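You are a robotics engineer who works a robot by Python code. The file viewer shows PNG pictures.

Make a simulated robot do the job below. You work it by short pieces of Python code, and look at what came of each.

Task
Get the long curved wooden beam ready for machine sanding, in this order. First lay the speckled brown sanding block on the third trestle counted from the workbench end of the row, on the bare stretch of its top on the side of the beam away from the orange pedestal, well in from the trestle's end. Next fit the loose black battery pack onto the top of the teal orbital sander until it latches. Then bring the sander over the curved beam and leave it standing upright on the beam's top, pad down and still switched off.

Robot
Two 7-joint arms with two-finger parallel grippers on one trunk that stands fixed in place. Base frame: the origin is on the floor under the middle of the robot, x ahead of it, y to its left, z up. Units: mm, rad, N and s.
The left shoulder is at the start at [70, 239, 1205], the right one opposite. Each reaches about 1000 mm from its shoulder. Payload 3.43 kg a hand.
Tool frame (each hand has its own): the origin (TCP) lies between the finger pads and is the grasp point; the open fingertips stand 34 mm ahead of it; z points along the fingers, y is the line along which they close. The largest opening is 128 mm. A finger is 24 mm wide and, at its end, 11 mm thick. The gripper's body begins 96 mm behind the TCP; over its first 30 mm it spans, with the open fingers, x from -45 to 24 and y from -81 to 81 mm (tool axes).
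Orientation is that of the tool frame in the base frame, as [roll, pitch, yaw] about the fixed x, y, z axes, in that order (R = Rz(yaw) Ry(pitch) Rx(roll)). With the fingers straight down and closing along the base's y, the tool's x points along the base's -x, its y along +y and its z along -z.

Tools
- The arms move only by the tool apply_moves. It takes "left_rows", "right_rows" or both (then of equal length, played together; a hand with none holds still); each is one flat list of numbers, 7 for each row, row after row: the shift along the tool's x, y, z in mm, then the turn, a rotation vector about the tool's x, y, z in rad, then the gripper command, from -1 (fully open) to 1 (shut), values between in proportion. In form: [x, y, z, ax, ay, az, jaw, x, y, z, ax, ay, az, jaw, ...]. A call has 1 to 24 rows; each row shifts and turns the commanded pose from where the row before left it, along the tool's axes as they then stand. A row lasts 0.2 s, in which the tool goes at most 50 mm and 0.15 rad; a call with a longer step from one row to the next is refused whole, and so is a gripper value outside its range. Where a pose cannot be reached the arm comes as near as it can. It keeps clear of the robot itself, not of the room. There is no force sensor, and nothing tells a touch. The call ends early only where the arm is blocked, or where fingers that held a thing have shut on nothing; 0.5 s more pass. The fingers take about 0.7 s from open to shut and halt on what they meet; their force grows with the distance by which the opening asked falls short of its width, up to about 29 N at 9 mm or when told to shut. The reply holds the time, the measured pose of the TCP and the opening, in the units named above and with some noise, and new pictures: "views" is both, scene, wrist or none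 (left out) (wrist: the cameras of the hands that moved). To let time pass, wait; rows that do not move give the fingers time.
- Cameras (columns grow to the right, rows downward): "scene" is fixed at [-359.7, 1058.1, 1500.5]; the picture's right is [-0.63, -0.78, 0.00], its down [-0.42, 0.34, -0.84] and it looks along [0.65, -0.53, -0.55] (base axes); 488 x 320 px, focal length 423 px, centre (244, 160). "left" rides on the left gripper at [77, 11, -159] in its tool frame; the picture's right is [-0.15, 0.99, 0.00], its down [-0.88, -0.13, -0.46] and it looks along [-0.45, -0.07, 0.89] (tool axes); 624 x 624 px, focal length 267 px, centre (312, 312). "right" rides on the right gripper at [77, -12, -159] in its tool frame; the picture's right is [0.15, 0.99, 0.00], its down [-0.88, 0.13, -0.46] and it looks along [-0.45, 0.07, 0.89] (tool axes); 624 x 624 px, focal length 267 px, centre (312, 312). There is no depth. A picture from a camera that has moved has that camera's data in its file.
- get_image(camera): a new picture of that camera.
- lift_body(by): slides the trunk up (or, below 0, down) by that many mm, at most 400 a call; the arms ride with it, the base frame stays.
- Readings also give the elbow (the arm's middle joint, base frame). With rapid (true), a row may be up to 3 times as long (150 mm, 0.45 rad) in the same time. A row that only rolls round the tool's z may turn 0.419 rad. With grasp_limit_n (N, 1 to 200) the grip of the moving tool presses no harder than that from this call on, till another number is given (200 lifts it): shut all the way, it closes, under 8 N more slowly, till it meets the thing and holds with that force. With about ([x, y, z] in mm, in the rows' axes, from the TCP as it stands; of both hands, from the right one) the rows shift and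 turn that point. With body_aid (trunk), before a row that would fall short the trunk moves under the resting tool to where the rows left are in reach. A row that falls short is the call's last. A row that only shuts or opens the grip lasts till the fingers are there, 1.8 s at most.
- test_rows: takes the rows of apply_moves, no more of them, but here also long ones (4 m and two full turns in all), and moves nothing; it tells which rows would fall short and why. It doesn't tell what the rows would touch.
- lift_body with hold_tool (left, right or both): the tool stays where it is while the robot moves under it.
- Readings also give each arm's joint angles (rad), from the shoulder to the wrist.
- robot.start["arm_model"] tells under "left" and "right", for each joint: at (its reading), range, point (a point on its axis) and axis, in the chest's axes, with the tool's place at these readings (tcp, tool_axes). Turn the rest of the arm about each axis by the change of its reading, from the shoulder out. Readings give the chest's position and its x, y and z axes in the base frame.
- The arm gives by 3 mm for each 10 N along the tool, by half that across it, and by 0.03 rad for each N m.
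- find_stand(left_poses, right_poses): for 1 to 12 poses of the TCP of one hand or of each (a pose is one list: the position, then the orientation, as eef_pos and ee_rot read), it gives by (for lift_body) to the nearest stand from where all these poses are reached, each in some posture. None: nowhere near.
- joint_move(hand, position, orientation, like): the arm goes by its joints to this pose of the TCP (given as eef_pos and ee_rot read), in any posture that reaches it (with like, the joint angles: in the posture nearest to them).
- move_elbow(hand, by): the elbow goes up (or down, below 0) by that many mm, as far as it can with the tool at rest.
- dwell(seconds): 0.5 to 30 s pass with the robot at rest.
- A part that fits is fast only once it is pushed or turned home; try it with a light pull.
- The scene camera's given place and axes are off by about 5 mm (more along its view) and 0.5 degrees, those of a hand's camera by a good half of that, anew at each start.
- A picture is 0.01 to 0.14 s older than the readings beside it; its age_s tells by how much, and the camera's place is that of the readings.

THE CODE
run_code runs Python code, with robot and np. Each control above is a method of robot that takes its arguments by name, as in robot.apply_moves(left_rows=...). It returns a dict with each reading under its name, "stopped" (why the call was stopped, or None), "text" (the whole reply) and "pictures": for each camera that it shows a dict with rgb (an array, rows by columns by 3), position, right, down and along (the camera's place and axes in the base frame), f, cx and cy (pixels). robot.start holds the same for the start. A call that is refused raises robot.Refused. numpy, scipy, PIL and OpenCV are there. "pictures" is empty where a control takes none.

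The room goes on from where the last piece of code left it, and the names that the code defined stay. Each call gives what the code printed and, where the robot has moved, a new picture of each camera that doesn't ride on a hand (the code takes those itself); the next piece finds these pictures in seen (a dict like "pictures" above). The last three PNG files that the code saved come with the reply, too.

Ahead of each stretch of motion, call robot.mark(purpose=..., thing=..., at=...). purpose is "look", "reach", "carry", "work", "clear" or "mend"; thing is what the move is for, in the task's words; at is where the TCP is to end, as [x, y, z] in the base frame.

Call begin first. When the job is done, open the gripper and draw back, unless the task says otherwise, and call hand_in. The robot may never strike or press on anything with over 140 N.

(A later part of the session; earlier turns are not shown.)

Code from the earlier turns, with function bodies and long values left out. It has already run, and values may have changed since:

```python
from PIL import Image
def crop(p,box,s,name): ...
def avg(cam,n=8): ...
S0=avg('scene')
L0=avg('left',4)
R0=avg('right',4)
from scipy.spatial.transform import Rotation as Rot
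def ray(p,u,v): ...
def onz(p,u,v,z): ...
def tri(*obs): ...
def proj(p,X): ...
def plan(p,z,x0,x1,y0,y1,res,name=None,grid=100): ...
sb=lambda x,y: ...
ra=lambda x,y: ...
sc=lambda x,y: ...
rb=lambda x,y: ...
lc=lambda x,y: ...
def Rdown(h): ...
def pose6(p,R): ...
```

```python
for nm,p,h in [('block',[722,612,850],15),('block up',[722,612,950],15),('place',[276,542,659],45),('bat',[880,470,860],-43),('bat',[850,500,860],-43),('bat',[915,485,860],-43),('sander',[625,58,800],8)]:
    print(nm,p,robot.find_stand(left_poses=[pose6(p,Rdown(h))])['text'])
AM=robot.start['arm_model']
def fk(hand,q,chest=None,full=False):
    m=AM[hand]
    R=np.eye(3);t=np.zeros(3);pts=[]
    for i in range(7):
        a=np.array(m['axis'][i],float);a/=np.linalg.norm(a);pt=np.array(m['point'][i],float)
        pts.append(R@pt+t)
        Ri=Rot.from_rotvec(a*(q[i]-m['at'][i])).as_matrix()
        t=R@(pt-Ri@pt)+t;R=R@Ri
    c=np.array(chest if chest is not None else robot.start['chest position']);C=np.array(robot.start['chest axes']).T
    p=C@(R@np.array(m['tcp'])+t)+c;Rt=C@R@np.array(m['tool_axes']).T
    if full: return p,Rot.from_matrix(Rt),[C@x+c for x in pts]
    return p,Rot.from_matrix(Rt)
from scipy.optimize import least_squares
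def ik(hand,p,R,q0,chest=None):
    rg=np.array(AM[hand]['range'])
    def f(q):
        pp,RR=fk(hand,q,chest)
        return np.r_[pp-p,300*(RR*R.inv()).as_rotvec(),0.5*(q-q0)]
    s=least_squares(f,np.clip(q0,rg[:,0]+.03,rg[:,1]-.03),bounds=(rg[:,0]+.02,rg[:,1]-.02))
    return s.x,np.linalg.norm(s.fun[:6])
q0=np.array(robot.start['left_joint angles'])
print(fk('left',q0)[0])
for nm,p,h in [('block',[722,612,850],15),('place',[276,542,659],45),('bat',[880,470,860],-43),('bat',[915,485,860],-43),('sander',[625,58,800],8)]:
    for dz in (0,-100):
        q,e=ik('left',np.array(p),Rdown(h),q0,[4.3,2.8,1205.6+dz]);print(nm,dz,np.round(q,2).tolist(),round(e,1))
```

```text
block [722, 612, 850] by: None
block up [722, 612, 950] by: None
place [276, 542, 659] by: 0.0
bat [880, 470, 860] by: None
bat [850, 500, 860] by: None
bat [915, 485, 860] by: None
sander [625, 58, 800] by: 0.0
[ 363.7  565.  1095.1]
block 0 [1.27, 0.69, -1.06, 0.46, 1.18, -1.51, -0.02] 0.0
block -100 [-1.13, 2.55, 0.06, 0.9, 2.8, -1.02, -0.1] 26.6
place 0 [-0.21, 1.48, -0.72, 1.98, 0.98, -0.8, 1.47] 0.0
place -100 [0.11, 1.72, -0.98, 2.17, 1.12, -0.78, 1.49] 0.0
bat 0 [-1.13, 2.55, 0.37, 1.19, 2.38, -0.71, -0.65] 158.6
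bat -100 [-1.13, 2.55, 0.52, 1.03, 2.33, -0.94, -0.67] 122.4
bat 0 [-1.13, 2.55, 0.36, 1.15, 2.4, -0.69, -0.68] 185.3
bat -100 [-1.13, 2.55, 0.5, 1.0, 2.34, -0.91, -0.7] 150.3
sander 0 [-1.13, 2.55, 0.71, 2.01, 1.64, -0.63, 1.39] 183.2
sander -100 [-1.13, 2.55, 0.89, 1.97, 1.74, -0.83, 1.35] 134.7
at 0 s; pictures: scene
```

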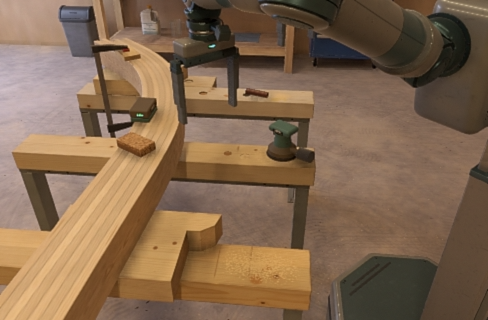

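```python
def Rt(h,pitch=0,roll=0):  # fingers lean toward the heading by pitch
    return Rot.from_euler('z',h,degrees=True)*Rot.from_euler('x',roll,degrees=True)*Rot.from_euler('y',-pitch,degrees=True)*Rot.from_matrix(np.diag([-1.,1,-1]))
last=robot.start
CMD={h:[np.array(last[h+'_eef_pos'],float),Rot.from_euler('xyz',last[h+'_ee_rot']),-1.0] for h in('left','right')}
def jaw(w): return float(np.clip(1-2*w/128,-1,1))
def path(hand,wps,v=42,w=0.12,blend=50,n=None,vend=None):
    """wps: list of (pos,Rot,jaw); rounded corners, eased ends -> list of poses"""
    pts=[tuple(CMD[hand])]+[(np.array(p,float),R,j) for p,R,j in wps]
    seg=[max(np.linalg.norm(b[0]-a[0]),(a[1].inv()*b[1]).magnitude()*v/w,1e-3) for a,b in zip(pts,pts[1:])]
    s=np.r_[0,np.cumsum(seg)];L=s[-1]
    qs=[p[1].as_quat() for p in pts]
    for i in range(1,len(qs)):
        if qs[i]@qs[i-1]<0: qs[i]=-qs[i]
    V=np.array([np.r_[p[0],q,p[2]] for p,q in zip(pts,qs)])
    lin=lambda u:np.array([np.interp(u,s,V[:,k]) for k in range(8)])
    def at(u):
        for i in range(1,len(s)-1):
            b=min(blend,seg[i-1]/2,seg[i]/2)
            if abs(u-s[i])<b:
                t=(u-s[i]+b)/(2*b);return (1-t)**2*lin(s[i]-b)+2*t*(1-t)*V[i]+t*t*lin(s[i]+b)
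        return lin(u)
    def prof(N):
        k=np.arange(N);return np.minimum(1,np.minimum((k+1)/2.5,(N-k)/(vend or 3.5)))
    N=1
    while prof(N).sum()*v<L:N+=1
    if n:N=max(N,n)
    us=np.cumsum(prof(N));us*=L/us[-1]
    return [(x[:3],Rot.from_quat(x[3:7]),float(np.clip(x[7],-1,1))) for x in map(at,us)]
def rows(start,poses):
    out=[];p,R=start[0],start[1]
    for p2,R2,j in poses:
        out+=[*R.inv().apply(p2-p),*(R.inv()*R2).as_rotvec(),j];p,R=p2,R2
    return [float(x) for x in out]
def meas(hand,r=None):
    r=r or last;return np.array(r[hand+'_eef_pos']),Rot.from_euler('xyz',r[hand+'_ee_rot'])
def test(**k): 
    print(robot.test_rows(**{h+'_rows':rows(CMD[h],ps) for h,ps in k.items()})['text'])
def go(left=None,right=None,**kw):
    global last
    d={h:ps for h,ps in(('left',left),('right',right)) if ps}
    N=len(next(iter(d.values())))
    for i in range(0,N,24):
        last=robot.apply_moves(**{h+'_rows':rows(CMD[h],ps[i:i+24]) for h,ps in d.items()},**kw)
        for h,ps in d.items(): CMD[h]=list(ps[i:i+24][-1])
        if last['stopped']: print('STOPPED',last['stopped']);break
    print(last['text'])
    for h in d:
        p,R=meas(h);print(h,'err',p-CMD[h][0],np.degrees((R*CMD[h][1].inv()).as_rotvec()))
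def camrel(hand,p0):
    p,R=meas(hand,robot.start);return {'position':R.inv().apply(p0['position']-p),**{k:R.inv().apply(p0[k]) for k in('right','down','along')}}
CR={'left':camrel('left',L0),'right':camrel('right',R0)}
def cam(hand,p,R):
    c=CR[hand];return {'position':np.array(p)+R.apply(c['position']),**{k:R.apply(c[k]) for k in('right','down','along')},'f':267.1,'cx':312,'cy':312}
Rb=Rt(15.5,22);Bc=np.array([724,611,825.])
gb=Bc-Rb.apply([0,0,25]);print(gb)
for back in (70,100,130):
    pre=gb-Rb.apply([0,0,back]);c=cam('left',pre,Rb)
    print(back,pre,2*proj(c,[[898,543,811],[853,499,811],[925,426,811],[983,465,850],[724,611,838]]).round(0).ravel())
pre=gb-Rb.apply([0,0,100])
pl=path('left',[(pre+[-40,-10,60],Rb,jaw(110)),(pre,Rb,jaw(100))]);print(len(pl))
test(left=pl+[(gb,Rb,jaw(100))])
```

```text
[715.  608.5 848.2]
70 [689.7 601.5 913.1] [498. 700. 428. 662. 338. 716. 396. 800. 626. 550.]
100 [678.9 598.5 940.9] [506. 678. 442. 640. 356. 694. 410. 774. 626. 532.]
130 [668.  595.5 968.7] [514. 658. 454. 620. 372. 674. 422. 750. 626. 516.]
11
left hand would fall short: row 12 (row 12: joint 1, 5 at its end (1 is at the shoulder); short by 10.0 mm and 0.0 rad; another posture of the arm reaches the last pose; with body_aid the robot looks for a place from which the rows are in reach)
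at 0 s; pictures: scene
```

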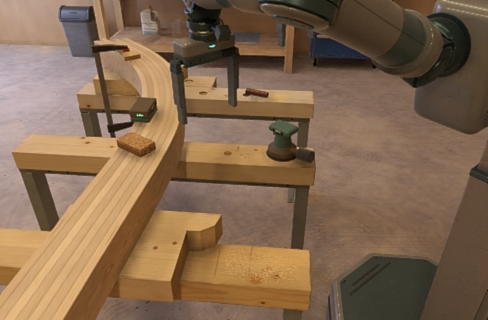

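```python
pre=gb-Rb.apply([0,0,110])
for seed in ([1.27,0.9,-1.06,1.0,1.18,-1.3,0.0],[1.0,1.1,-1.0,1.2,1.5,-1.2,0.2],[1.6,1.1,-1.6,1.2,1.6,-1.2,0.2],[0.7,0.9,-0.5,1.2,1.2,-1.2,0.2]):
    q,e=ik('left',pre,Rb,np.array(seed));_,_,pts=fk('left',q,full=True)
    print(np.round(q,2).tolist(),round(e,1),'elbow',pts[3])
    print([fk('left',q0+(q-q0)*t)[0].round().tolist() for t in np.linspace(0,1,7)])
```

```text
[1.14, 1.16, -1.04, 1.45, 1.2, -1.34, 0.52] 0.0 elbow [ 256.6  621.  1138.6]
[[364.0, 565.0, 1095.0], [397.0, 603.0, 1065.0], [438.0, 629.0, 1030.0], [486.0, 641.0, 995.0], [543.0, 639.0, 966.0], [607.0, 623.0, 950.0], [675.0, 597.0, 950.0]]
[1.13, 1.15, -1.02, 1.45, 1.19, -1.35, 0.51] 0.0 elbow [ 256.7  620.5 1135.9]
[[364.0, 565.0, 1095.0], [398.0, 603.0, 1066.0], [438.0, 629.0, 1031.0], [487.0, 641.0, 996.0], [544.0, 639.0, 968.0], [608.0, 624.0, 951.0], [675.0, 597.0, 950.0]]
[1.56, 1.2, -1.65, 1.45, 1.37, -1.15, 0.58] 0.0 elbow [ 257.5  626.5 1200.5]
[[364.0, 565.0, 1095.0], [388.0, 604.0, 1054.0], [424.0, 625.0, 1006.0], [474.0, 629.0, 962.0], [536.0, 620.0, 933.0], [604.0, 607.0, 927.0], [675.0, 597.0, 950.0]]
[0.87, 1.04, -0.56, 1.45, 1.01, -1.54, 0.42] 0.0 elbow [ 265.8  599.9 1076.7]
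[[364.0, 565.0, 1095.0], [408.0, 601.0, 1072.0], [454.0, 627.0, 1045.0], [505.0, 641.0, 1017.0], [559.0, 642.0, 989.0], [617.0, 627.0, 966.0], [675.0, 597.0, 950.0]]
at 0 s; pictures: none, as the robot has not moved
```

```python
robot.mark(purpose='reach',thing='speckled brown sanding block',at=gb.tolist())
last=robot.joint_move(hand='left',position=pre.tolist(),orientation=Rb.as_euler('xyz').tolist(),like=[1.14,1.16,-1.04,1.45,1.2,-1.34,0.52])
print(last['text'])
CMD['left']=[pre.copy(),Rb,-1.0]
L1=avg('left',4);crop(L1,(0,0,624,624),2,'a.png')
crop(L1,(240,190,390,340),7,'b.png')
```

```text
t: 3.9
left_eef_pos: [675.2, 598.1, 950.0]
left_ee_rot: [-3.14, 0.383, -2.873]
left_gripper_width: 127.9
left_joint angles: [1.112, 1.162, -0.991, 1.47, 1.189, -1.365, 0.517]
left_elbow: [250.9, 621.6, 1135.8]
right_eef_pos: [600.6, 49.2, 1099.3]
right_ee_rot: [-3.14, -0.002, 3.141]
right_gripper_width: 127.8
right_joint angles: [1.887, 0.147, -1.674, 1.475, -1.257, 1.548, -1.833]
right_elbow: [479.6, -268.4, 1338.6]
trunk travel left (down, up): [-686.0, 254.0]
chest position: [5.1, 2.2, 1204.6]
chest axes: [[1.0, 0.0, -0.0042], [0.0, 1.0, -0.0021], [0.0042, 0.0021, 1.0]]
at 4 s; pictures: scene, a.png, b.png
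```

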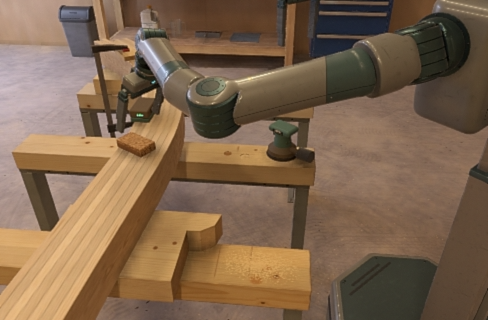

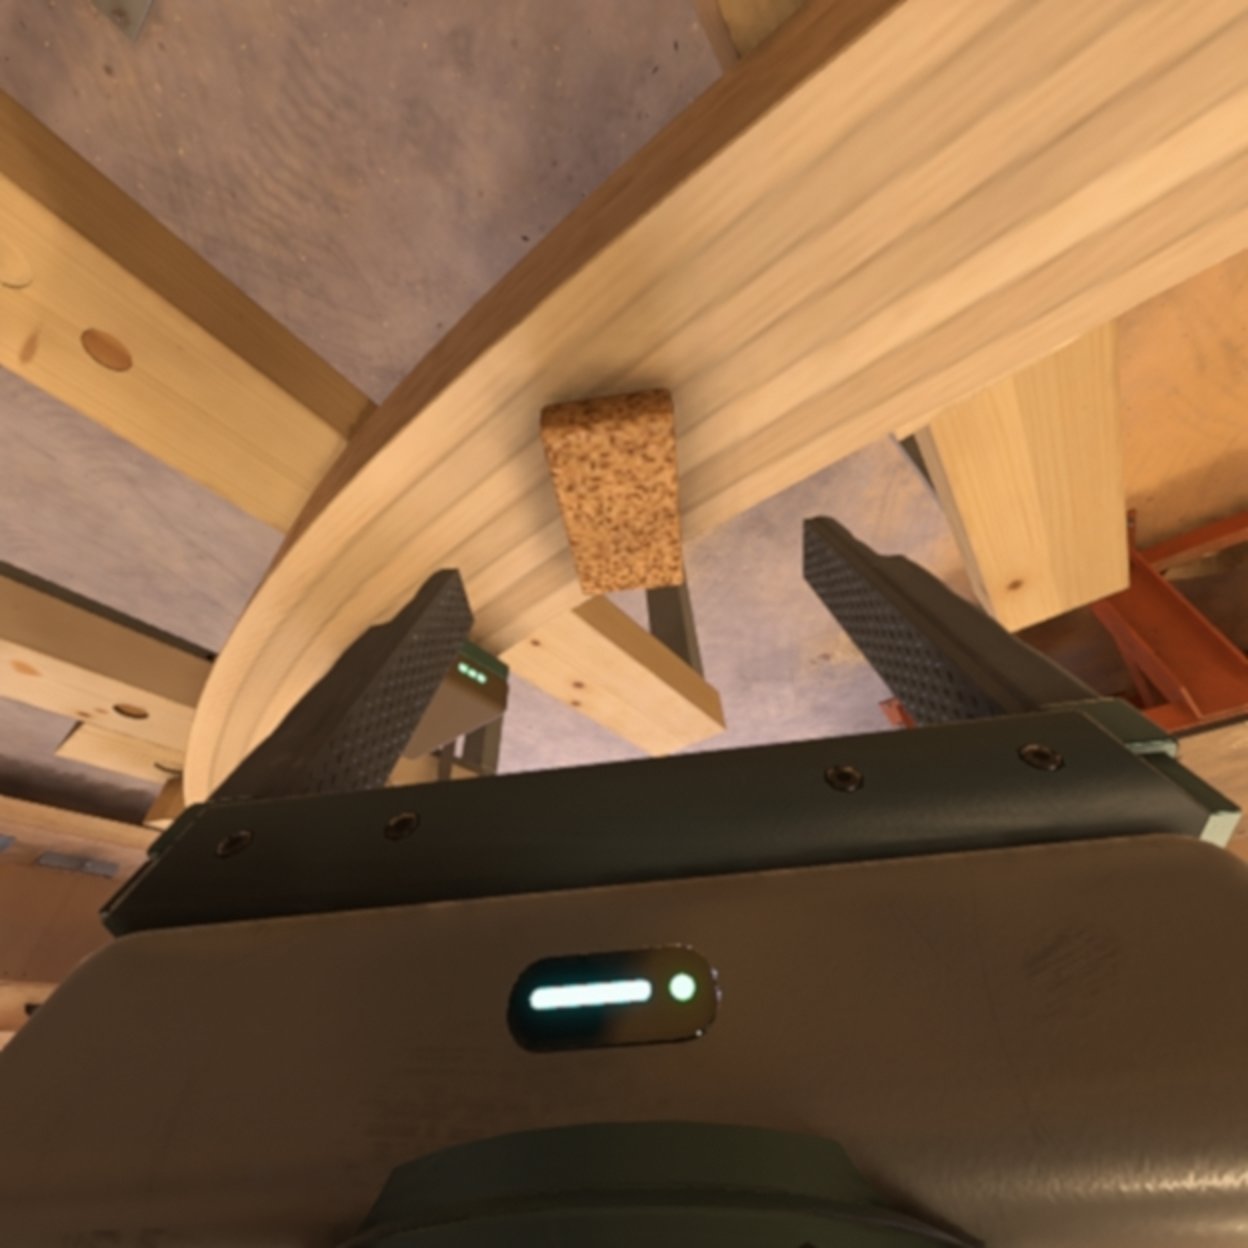

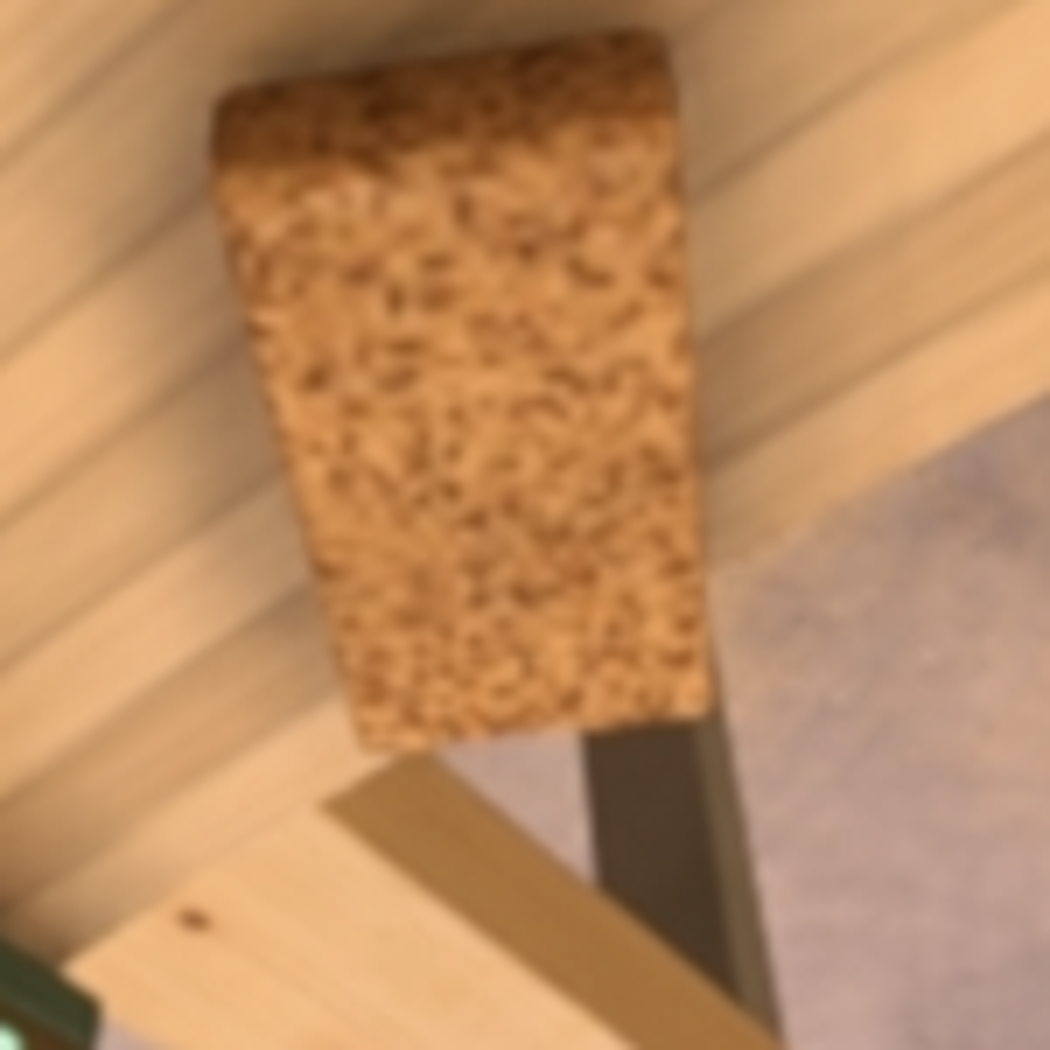

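```python
lb=lambda x,y:(L1,240+x/7,190+y/7)
print('top',tri(sb(198,660),lb(716,712)),tri(sb(372,562),lb(358,757),ra(300,768)),tri(sb(660,682),lb(210,172)),tri(sb(480,788),lb(682,110)),sep='\n')
print('bot',tri(sb(490,870),lb(668,25),ra(728,198)),tri(sb(675,765),lb(218,90),ra(368,232)),sep='\n')
print('LED',tri(sb(481,362),(L1,472/2,673/2)))
for z in (836,840):print([onz(*lb(x,y),z) for x,y in[(716,712),(358,757),(210,172),(682,110)]])
print('knots',tri((S0,683/3,459/3),(L1,107/2,349/2),(R0,736/2,581/2),(L0,437/2,742/2)),tri((S0,262/3,428/3),(L1,578/2,685/2)))
crop(L1,(185,305,275,395),10,'a.png')
S1=avg('scene');crop(S1,(60,0,400,130),4,'b.png')
plan(L1,811,400,1200,200,1000,0.8,'c.png',100)
```

```text
top
(array([768.5, 653.9, 836.9]), [0.6, 0.6])
(array([783.2, 594.4, 837.2]), [3.6, 2.1, 2.9])
(array([675.4, 567.7, 840.9]), [3.0, 3.0])
(array([661.5, 626.8, 838.6]), [2.1, 2.1])
bot
(array([661.5, 627.2, 813.3]), [3.2, 1.3, 1.9])
(array([678. , 565.9, 812.7]), [3.2, 1.6, 1.8])
LED (array([867.1, 520.8, 840. ]), [2.0, 2.0])
[array([768.7, 653.8, 836. ]), array([784.7, 592.4, 836. ]), array([676. , 565.1, 836. ]), array([661.1, 625.7, 836. ])]
[array([764.9, 652.5, 840. ]), array([780.6, 592.1, 840. ]), array([673.8, 565.3, 840. ]), array([659.2, 624.8, 840. ])]
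knots (array([766.3, 224.5, 617.2]), [5.8, 1.2, 4.6, 0.7]) (array([1212.8,  617.3,  607.1]), [1.6, 1.6])
at 4 s; pictures: a.png, b.png, c.png
```

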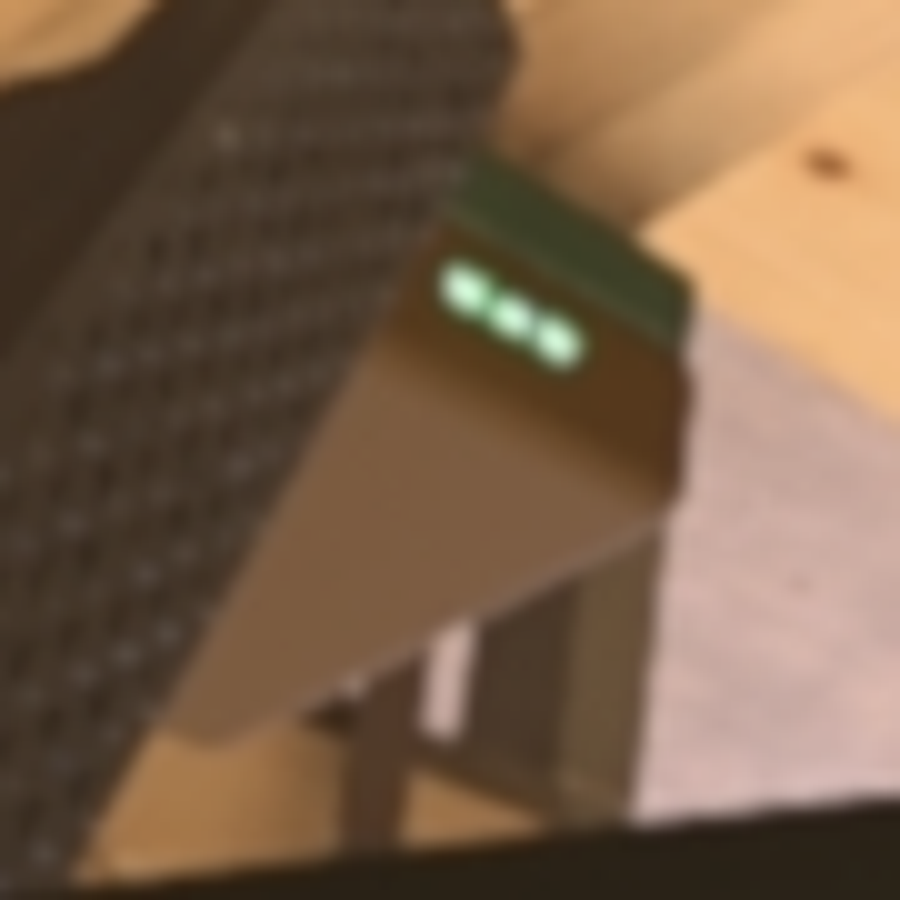

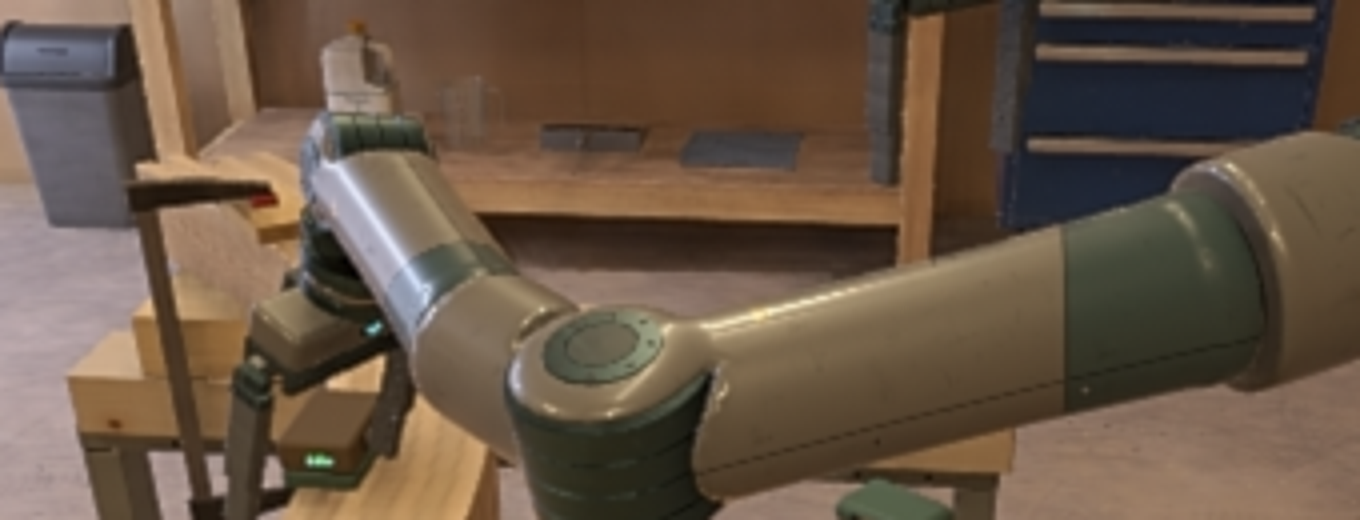

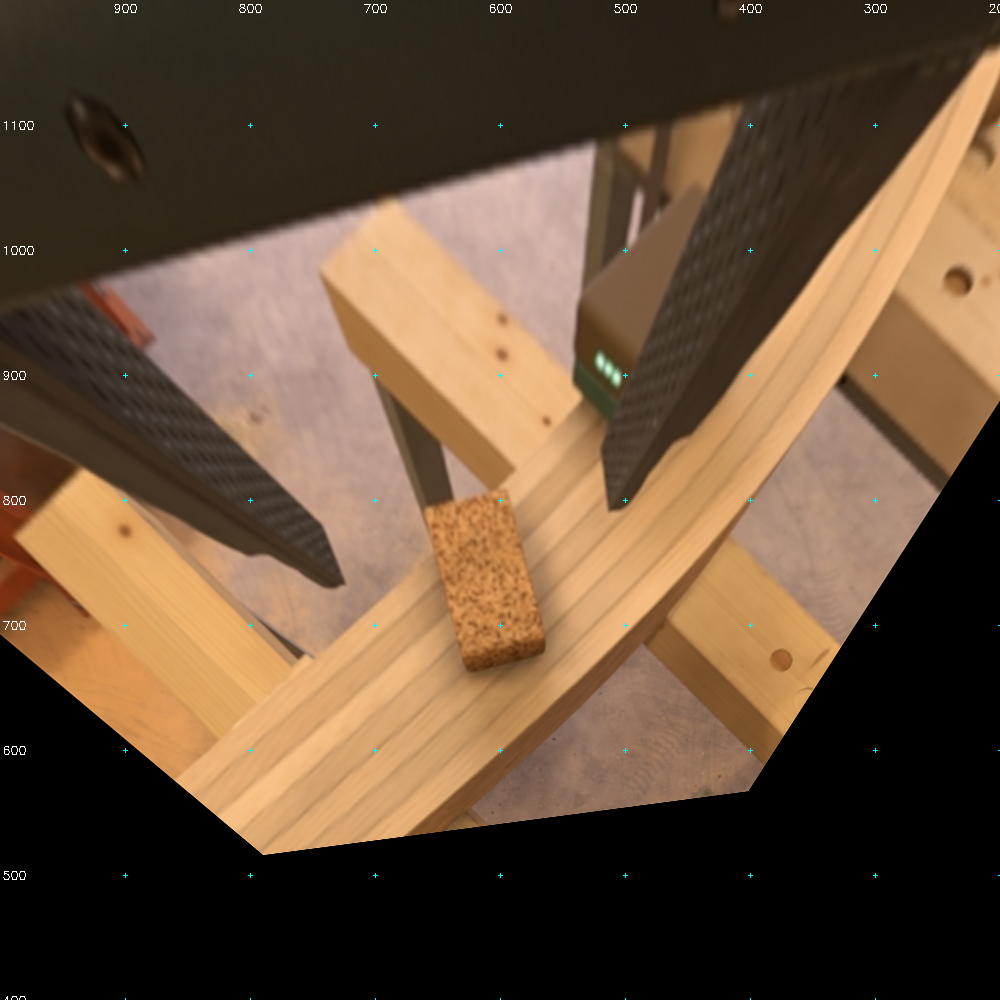

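```python
Rb=Rt(14.5,22);Bc=np.array([721.5,609.5,826.5]);gb=Bc-Rb.apply([0,0,25]);print(gb)
robot.mark(purpose='reach',thing='speckled brown sanding block',at=gb.tolist())
pl=path('left',[(gb,Rb,jaw(86))],v=32)
test(left=pl)
go(left=pl+[(gb,Rb,1.0)],grasp_limit_n=18)
L2=avg('left',4);crop(L2,(0,0,624,624),2,'a.png')
```

```text
[712.4 607.2 849.7]
every row is in reach
t: 6.8
left_eef_pos: [712.6, 608.1, 850.4]
left_ee_rot: [-3.137, 0.38, -2.89]
left_gripper_width: 61.2
left_joint angles: [1.011, 1.033, -1.005, 1.229, 1.145, -1.183, 0.401]
left_elbow: [284.0, 591.7, 1090.4]
right_eef_pos: [600.6, 49.3, 1099.3]
right_ee_rot: [-3.14, -0.002, 3.141]
right_gripper_width: 127.8
right_joint angles: [1.888, 0.147, -1.672, 1.475, -1.257, 1.548, -1.833]
right_elbow: [479.6, -268.4, 1338.6]
left joints allow a turn about the tool's z of: [3.491, -4.014]
trunk travel left (down, up): [-686.0, 254.0]
chest position: [5.3, 2.1, 1204.6]
chest axes: [[1.0, 0.0, -0.0044], [0.0, 1.0, -0.0021], [0.0044, 0.0021, 1.0]]
left err [0.2 0.9 0.7] [-0.3  0.2 -0.2]
at 7 s; pictures: scene, a.png
```

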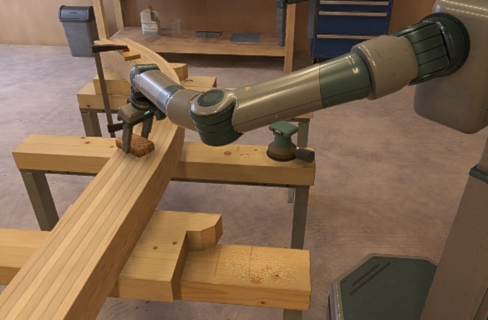

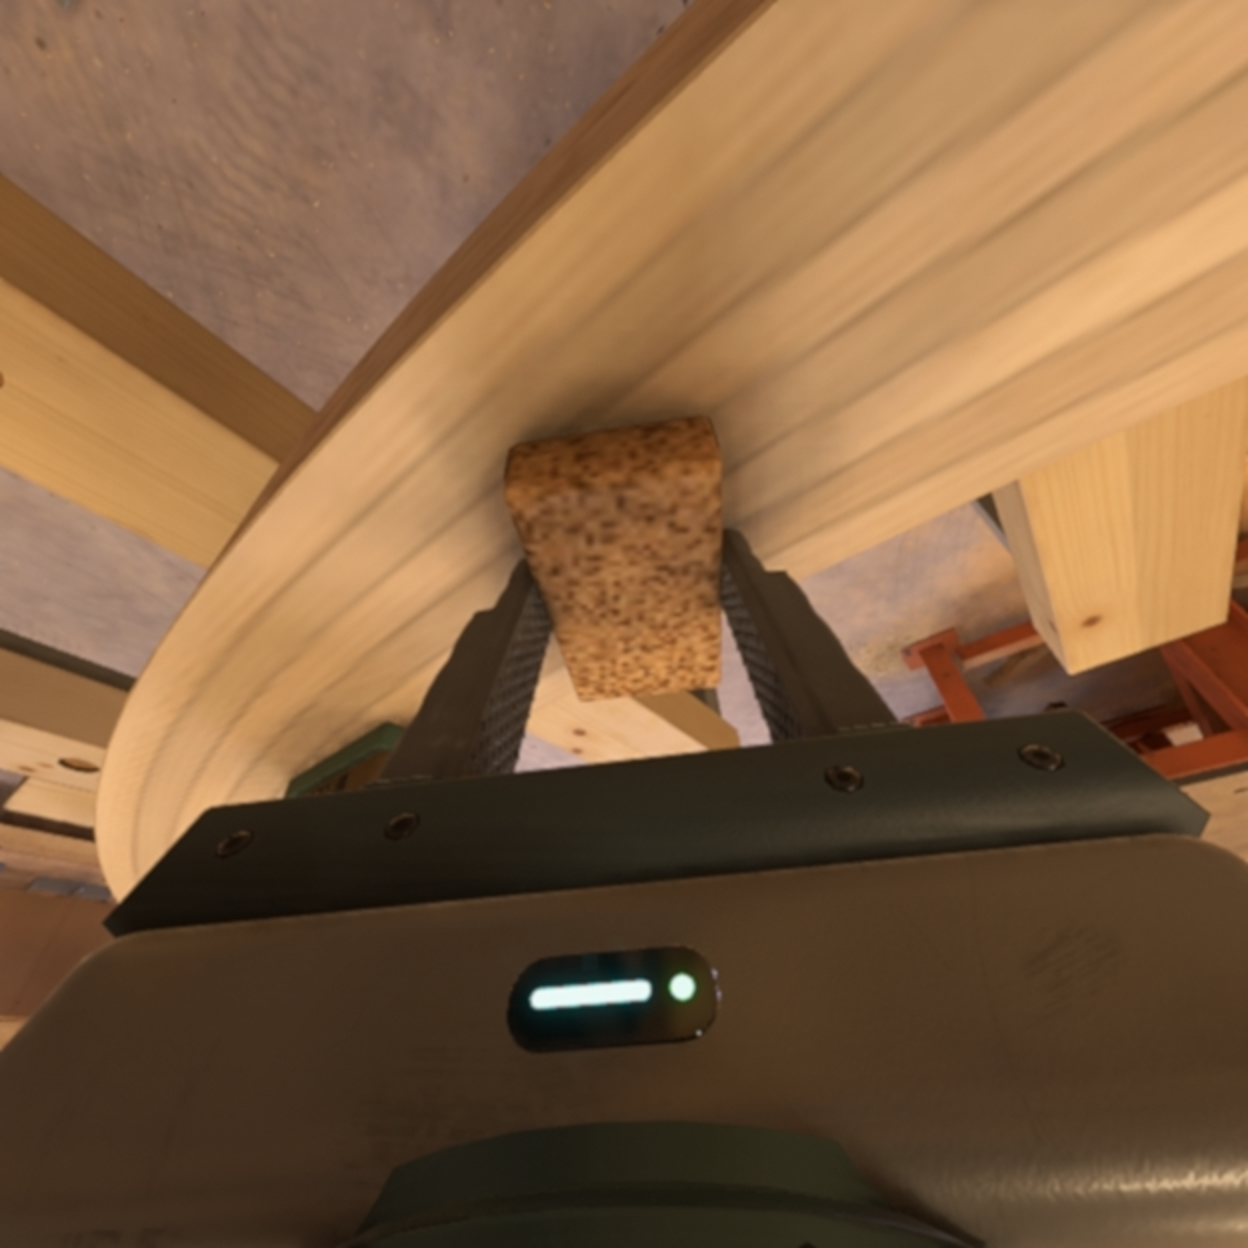

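```python
c1,c2,e1,e2=[onz(L0,x/2,y/2,620) for x,y in[(397,288),(468,138),(610,452),(748,385)]]
print(c1,c2,e1,e2)
d=((e1-c1)/np.linalg.norm(e1-c1)+(e2-c2)/np.linalg.norm(e2-c2))/2;ht=np.degrees(np.arctan2(d[1],d[0]));print(ht)
Tc=(c1+c2)/2+d*185;print(Tc)
Rp=Rt(ht,22);gp=Tc+[0,0,16.5]-Rp.apply([0,0,25]);print(gp)
pl=path('left',[(gb+[-15,-5,75],Rb,1),([470,560,905],Rt(33,22),1),(gp+[0,0,150],Rp,1),(gp+[0,0,35],Rp,1)],blend=70)
print(len(pl));print(np.array([p[0] for p in pl]))
t=robot.test_rows(left_rows=rows(CMD['left'],pl+[(gp,Rp,1)]))['text'];print(t)
if 'every row' in t:
    robot.mark(purpose='carry',thing='speckled brown sanding block',at=gp.tolist())
    go(left=pl)
    L3=avg('left',4);crop(L3,(0,0,624,624),2,'a.png')
    crop(L0,(180,50,420,290),5,'b.png')
```

```text
[200.7 361.  620. ] [ 99.1 463.3 620. ] [388.2 547.6 620. ] [340.8 705.8 620. ]
44.981043964605206
[280.8 542.9 620. ]
[274.2 536.3 659.7]
18
[[709.3 606.1 865.5]
 [702.4 603.9 896.4]
 [682.  599.4 918.9]
 [645.9 592.6 920.2]
 [606.3 585.3 916.8]
 [566.7 577.9 913.4]
 [527.2 570.6 909.8]
 [488.4 564.  903.1]
 [450.6 558.2 892.4]
 [413.8 553.2 877.6]
 [377.7 548.8 860.1]
 [341.6 544.5 842.5]
 [307.4 540.3 823.7]
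 [284.7 537.6 797.6]
 [274.7 536.4 763.6]
 [274.2 536.3 729.3]
 [274.2 536.3 706.2]
 [274.2 536.3 694.7]]
every row is in reach
STOPPED stopped in row 18 (left hand): the held thing left the tool; the commanded pose is now the measured one
t: 10.8
left_eef_pos: [272.4, 535.3, 694.7]
left_ee_rot: [-3.138, 0.383, -2.358]
left_gripper_width: 37.6
left_joint angles: [0.487, 1.545, -1.614, 2.255, 0.187, -0.988, 2.173]
left_elbow: [89.3, 667.6, 1167.0]
right_eef_pos: [600.5, 49.2, 1099.4]
right_ee_rot: [-3.14, -0.002, 3.141]
right_gripper_width: 127.8
right_joint angles: [1.887, 0.145, -1.674, 1.471, -1.257, 1.548, -1.836]
right_elbow: [476.3, -270.2, 1336.7]
left joints allow a turn about the tool's z of: [5.061, -0.698]
trunk travel left (down, up): [-685.0, 255.0]
chest position: [3.6, 1.2, 1204.6]
chest axes: [[1.0, 0.0001, -0.0031], [-0.0001, 1.0, -0.0022], [0.0031, 0.0022, 1.0]]
stopped in row 18 (left hand): the held thing left the tool; the commanded pose is now the measured one
left err [-1.8 -1.   0. ] [-0.2 -0.1 -0.2]
at 11 s; pictures: scene, a.png, b.png
```

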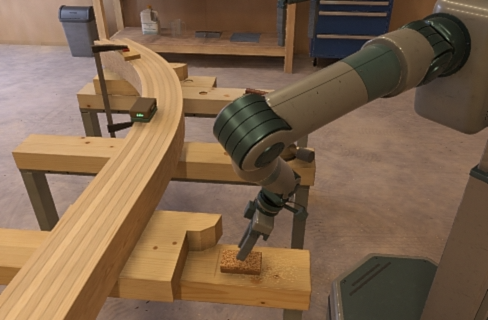

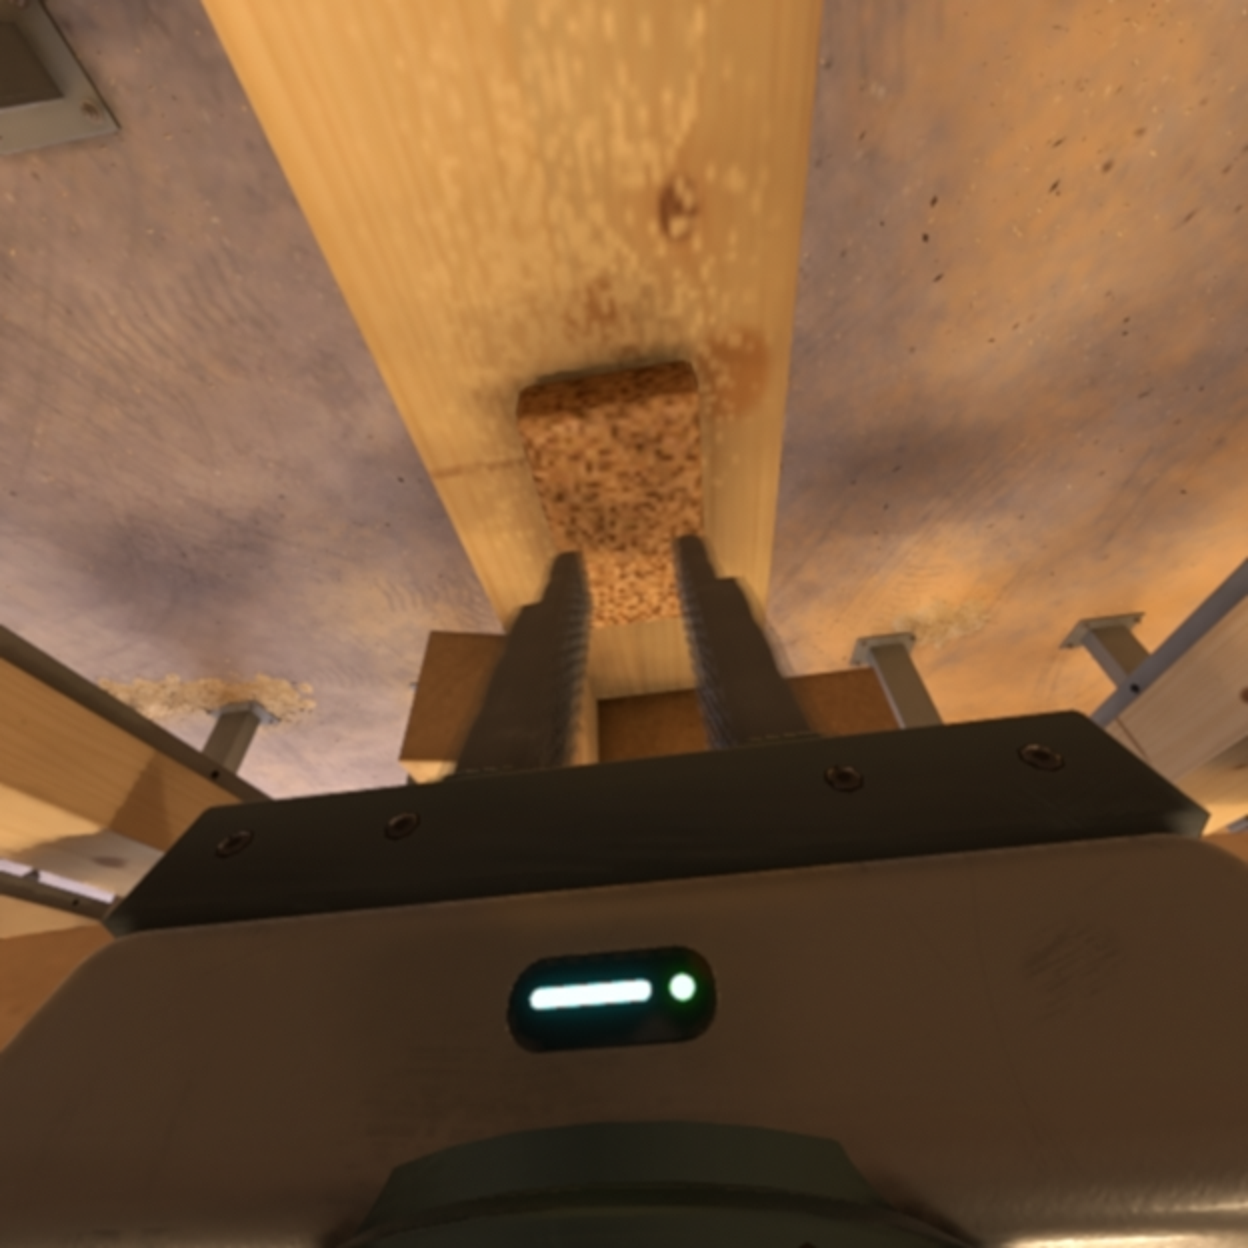

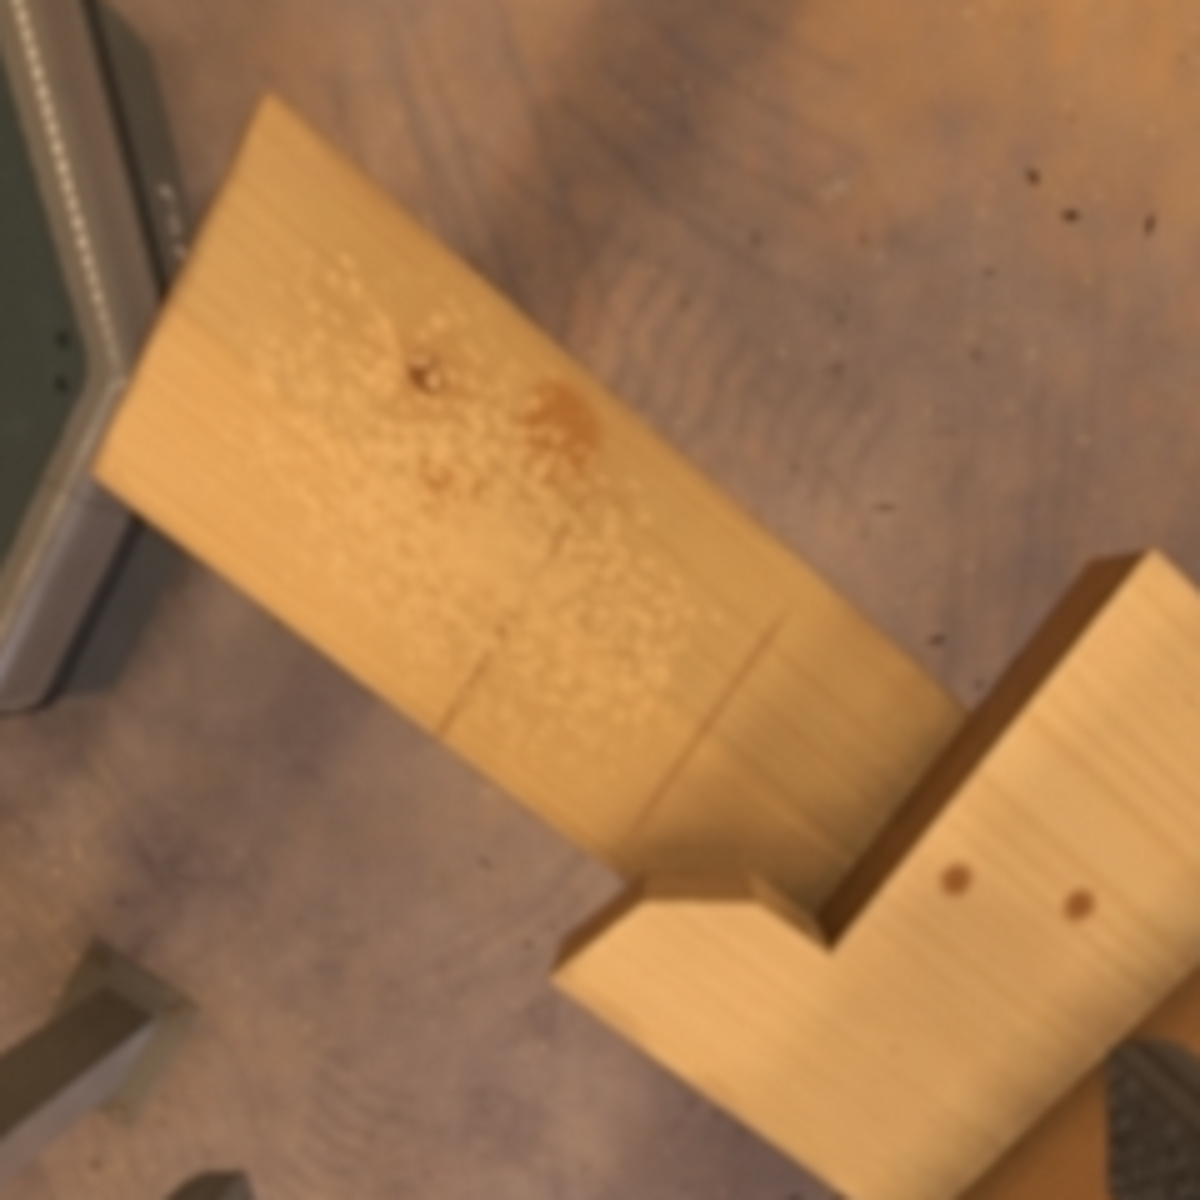

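```python
r=robot.get_image(camera='left');print(r['text'])
L3=avg('left',4);S3=avg('scene')
crop(L3,(230,150,390,330),6,'a.png');crop(S3,(190,200,320,310),8,'b.png')
a=plan(L3,648,180,400,430,650,0.4,None,50);b=plan(L1,838,610,830,500,720,0.4,None,50)
Image.fromarray(np.hstack([a,b])).save('c.png')
print('knot',tri((L0,180+424/5,50+373/5),(L3,678/2,207/2)))
print('scratch',tri((L0,180+440/5,50+735/5),(L3,436/2,475/2)))
print([onz(L3,x/2,y/2,620) for x,y in[(520,388),(692,360)]])
```

```text
taken
knot (array([187.2, 497.5, 606.5]), [1.1, 1.1])
scratch (array([317.5, 474.9, 611.6]), [1.4, 1.4])
[array([260.7, 482.8, 620. ]), array([216.7, 526.8, 620. ])]
at 12 s; pictures: a.png, b.png, c.png
```

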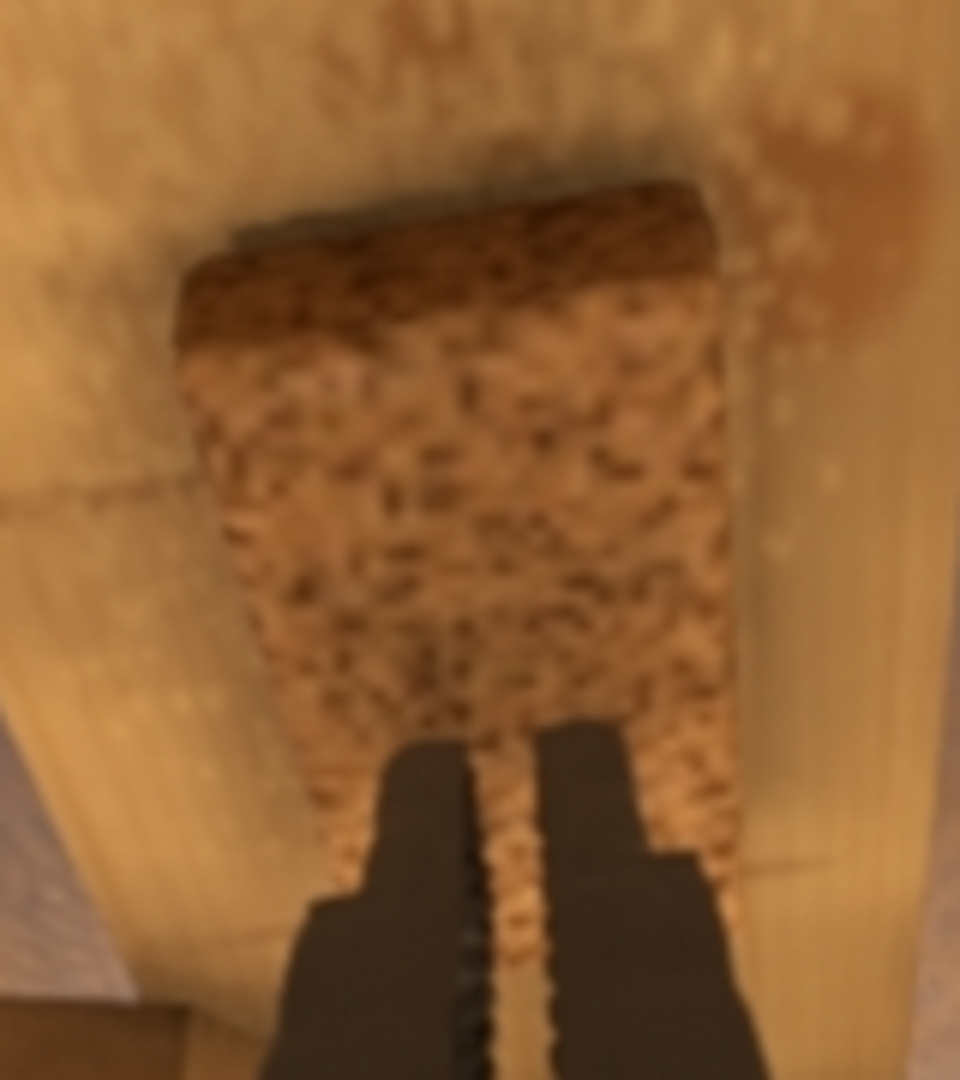

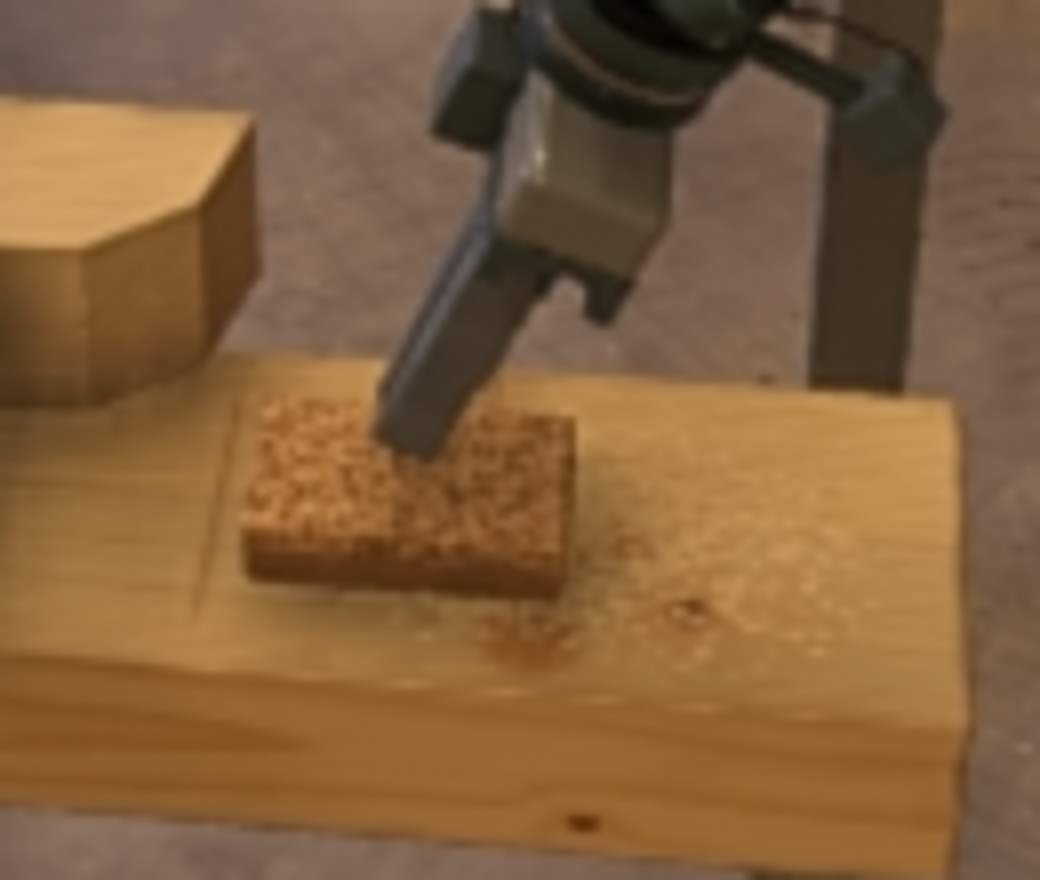

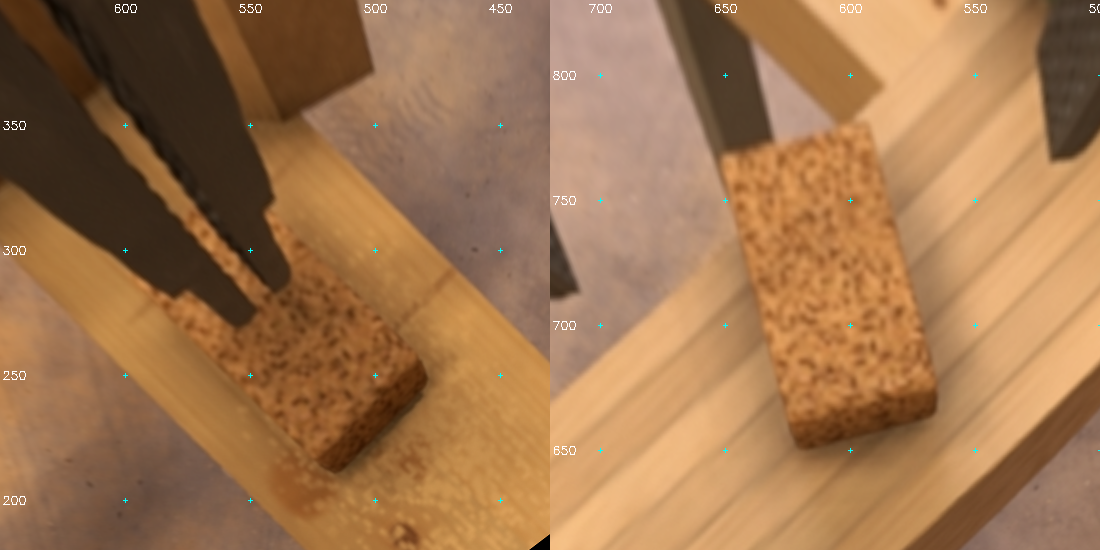

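```python
import cv2,itertools
def boxpts(c,h,L,W,z0,z1):
    R=Rot.from_euler('z',h,degrees=True)
    return np.array([R.apply([a*L/2,b*W/2,0])+[c[0],c[1],z] for a in(-1,1) for b in(-1,1) for z in(z0,z1)])
E=[(i,j) for i in range(8) for j in range(i) if bin(i^j).count('1')==1]
def over(p,box,s,sets,name=None):
    im=np.array(Image.fromarray(p['rgb']).crop(box).resize(((box[2]-box[0])*s,(box[3]-box[1])*s),Image.BICUBIC))
    for X,col in zip(sets,[(0,255,255),(255,0,255),(255,255,0),(255,0,0)]):
        uv=((proj(p,X)-box[:2])*s).round().astype(int)
        for i,j in (E if len(X)==8 else [(k,(k+1)%len(X)) for k in range(len(X))]): cv2.line(im,tuple(map(int,uv[i])),tuple(map(int,uv[j])),col,1)
    if name:Image.fromarray(im).save(name)
    return im
la=lambda x,y:(L1,185+x/10,305+y/10)
# corner index: a*4+b*2+z ; a=0 LED end ; b=0 robot side
obs=[(2,sb(376,440)),(0,sb(590,454)),(4,sb(692,295)),(3,sb(353,312)),(1,sb(575,322)),(5,sb(678,156)),(7,sb(466,147)),
     (2,la(697,278)),(3,la(680,515)),(7,la(205,755)),(0,(L2,388/2,721/2)),(4,(L2,288/2,781/2))]
def f(x):
    B=boxpts(x[:2],*x[2:]);return np.concatenate([proj(o[0],B[i])-o[1:] for i,o in obs])
s=least_squares(f,[905,484,-44,108,64,811,853]);print(s.x,s.fun)
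bx=s.x;B=boxpts(bx[:2],*bx[2:])
over(S3,(115,85,175,135),14,[B],'a.png');over(L1,(165,305,275,395),8,[B],'b.png');over(L2,(125,335,245,415),8,[B],'c.png')
qn=np.array(last['left_joint angles'])
for pit in (40,45,50,55):
  for dz in (0,-100):
    Rg=Rt(bx[2]+90,pit);g=np.array([bx[0],bx[1],832])-Rg.apply([0,0,15])
    q,e=ik('left',g,Rg,np.array([1.2,.5,-1.4,.8,.5,-.8,1.]),[4.3,2.8,1205.6+dz]);print(pit,dz,g,np.round(q,2).tolist(),round(e,1))
  print(robot.find_stand(left_poses=[pose6(g,Rg),pose6([625,68,778],Rt(-81.5,pit))])['text'])
```

```text
[918.  479.  -44.7 111.8  67.  805.9 849.5] [ 0.3  0.8  1.2  0.6  1.4 -0.4  0.3  0.2  0.9  0.3  1.2  0.3  0.9  0.3
  0.   0.8 -0.8  0.4  0.8  0.4  1.  -0.4  0.6  0.9]
40 0 [911.2 472.2 843.5] [1.29, 0.29, -1.26, 0.3, 0.67, -0.94, 1.04] 0.0
40 -100 [911.2 472.2 843.5] [1.38, 0.43, -1.27, 0.62, 0.69, -1.18, 1.09] 0.0
by: None
45 0 [910.5 471.5 842.6] [1.25, 0.37, -1.32, 0.51, 0.56, -0.98, 1.22] 0.0
45 -100 [910.5 471.5 842.6] [1.35, 0.47, -1.3, 0.74, 0.6, -1.18, 1.2] 0.0
by: None
50 0 [909.9 470.9 841.6] [1.22, 0.4, -1.35, 0.6, 0.44, -0.99, 1.35] 0.0
50 -100 [909.9 470.9 841.6] [1.33, 0.49, -1.32, 0.82, 0.49, -1.18, 1.29] 0.0
by: -100.0
55 0 [909.3 470.3 840.6] [1.2, 0.41, -1.37, 0.66, 0.33, -1.0, 1.46] 0.0
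55 -100 [909.3 470.3 840.6] [1.3, 0.51, -1.33, 0.88, 0.39, -1.18, 1.38] 0.0
by: -200.0
at 12 s; pictures: scene, a.png, b.png, c.png
```

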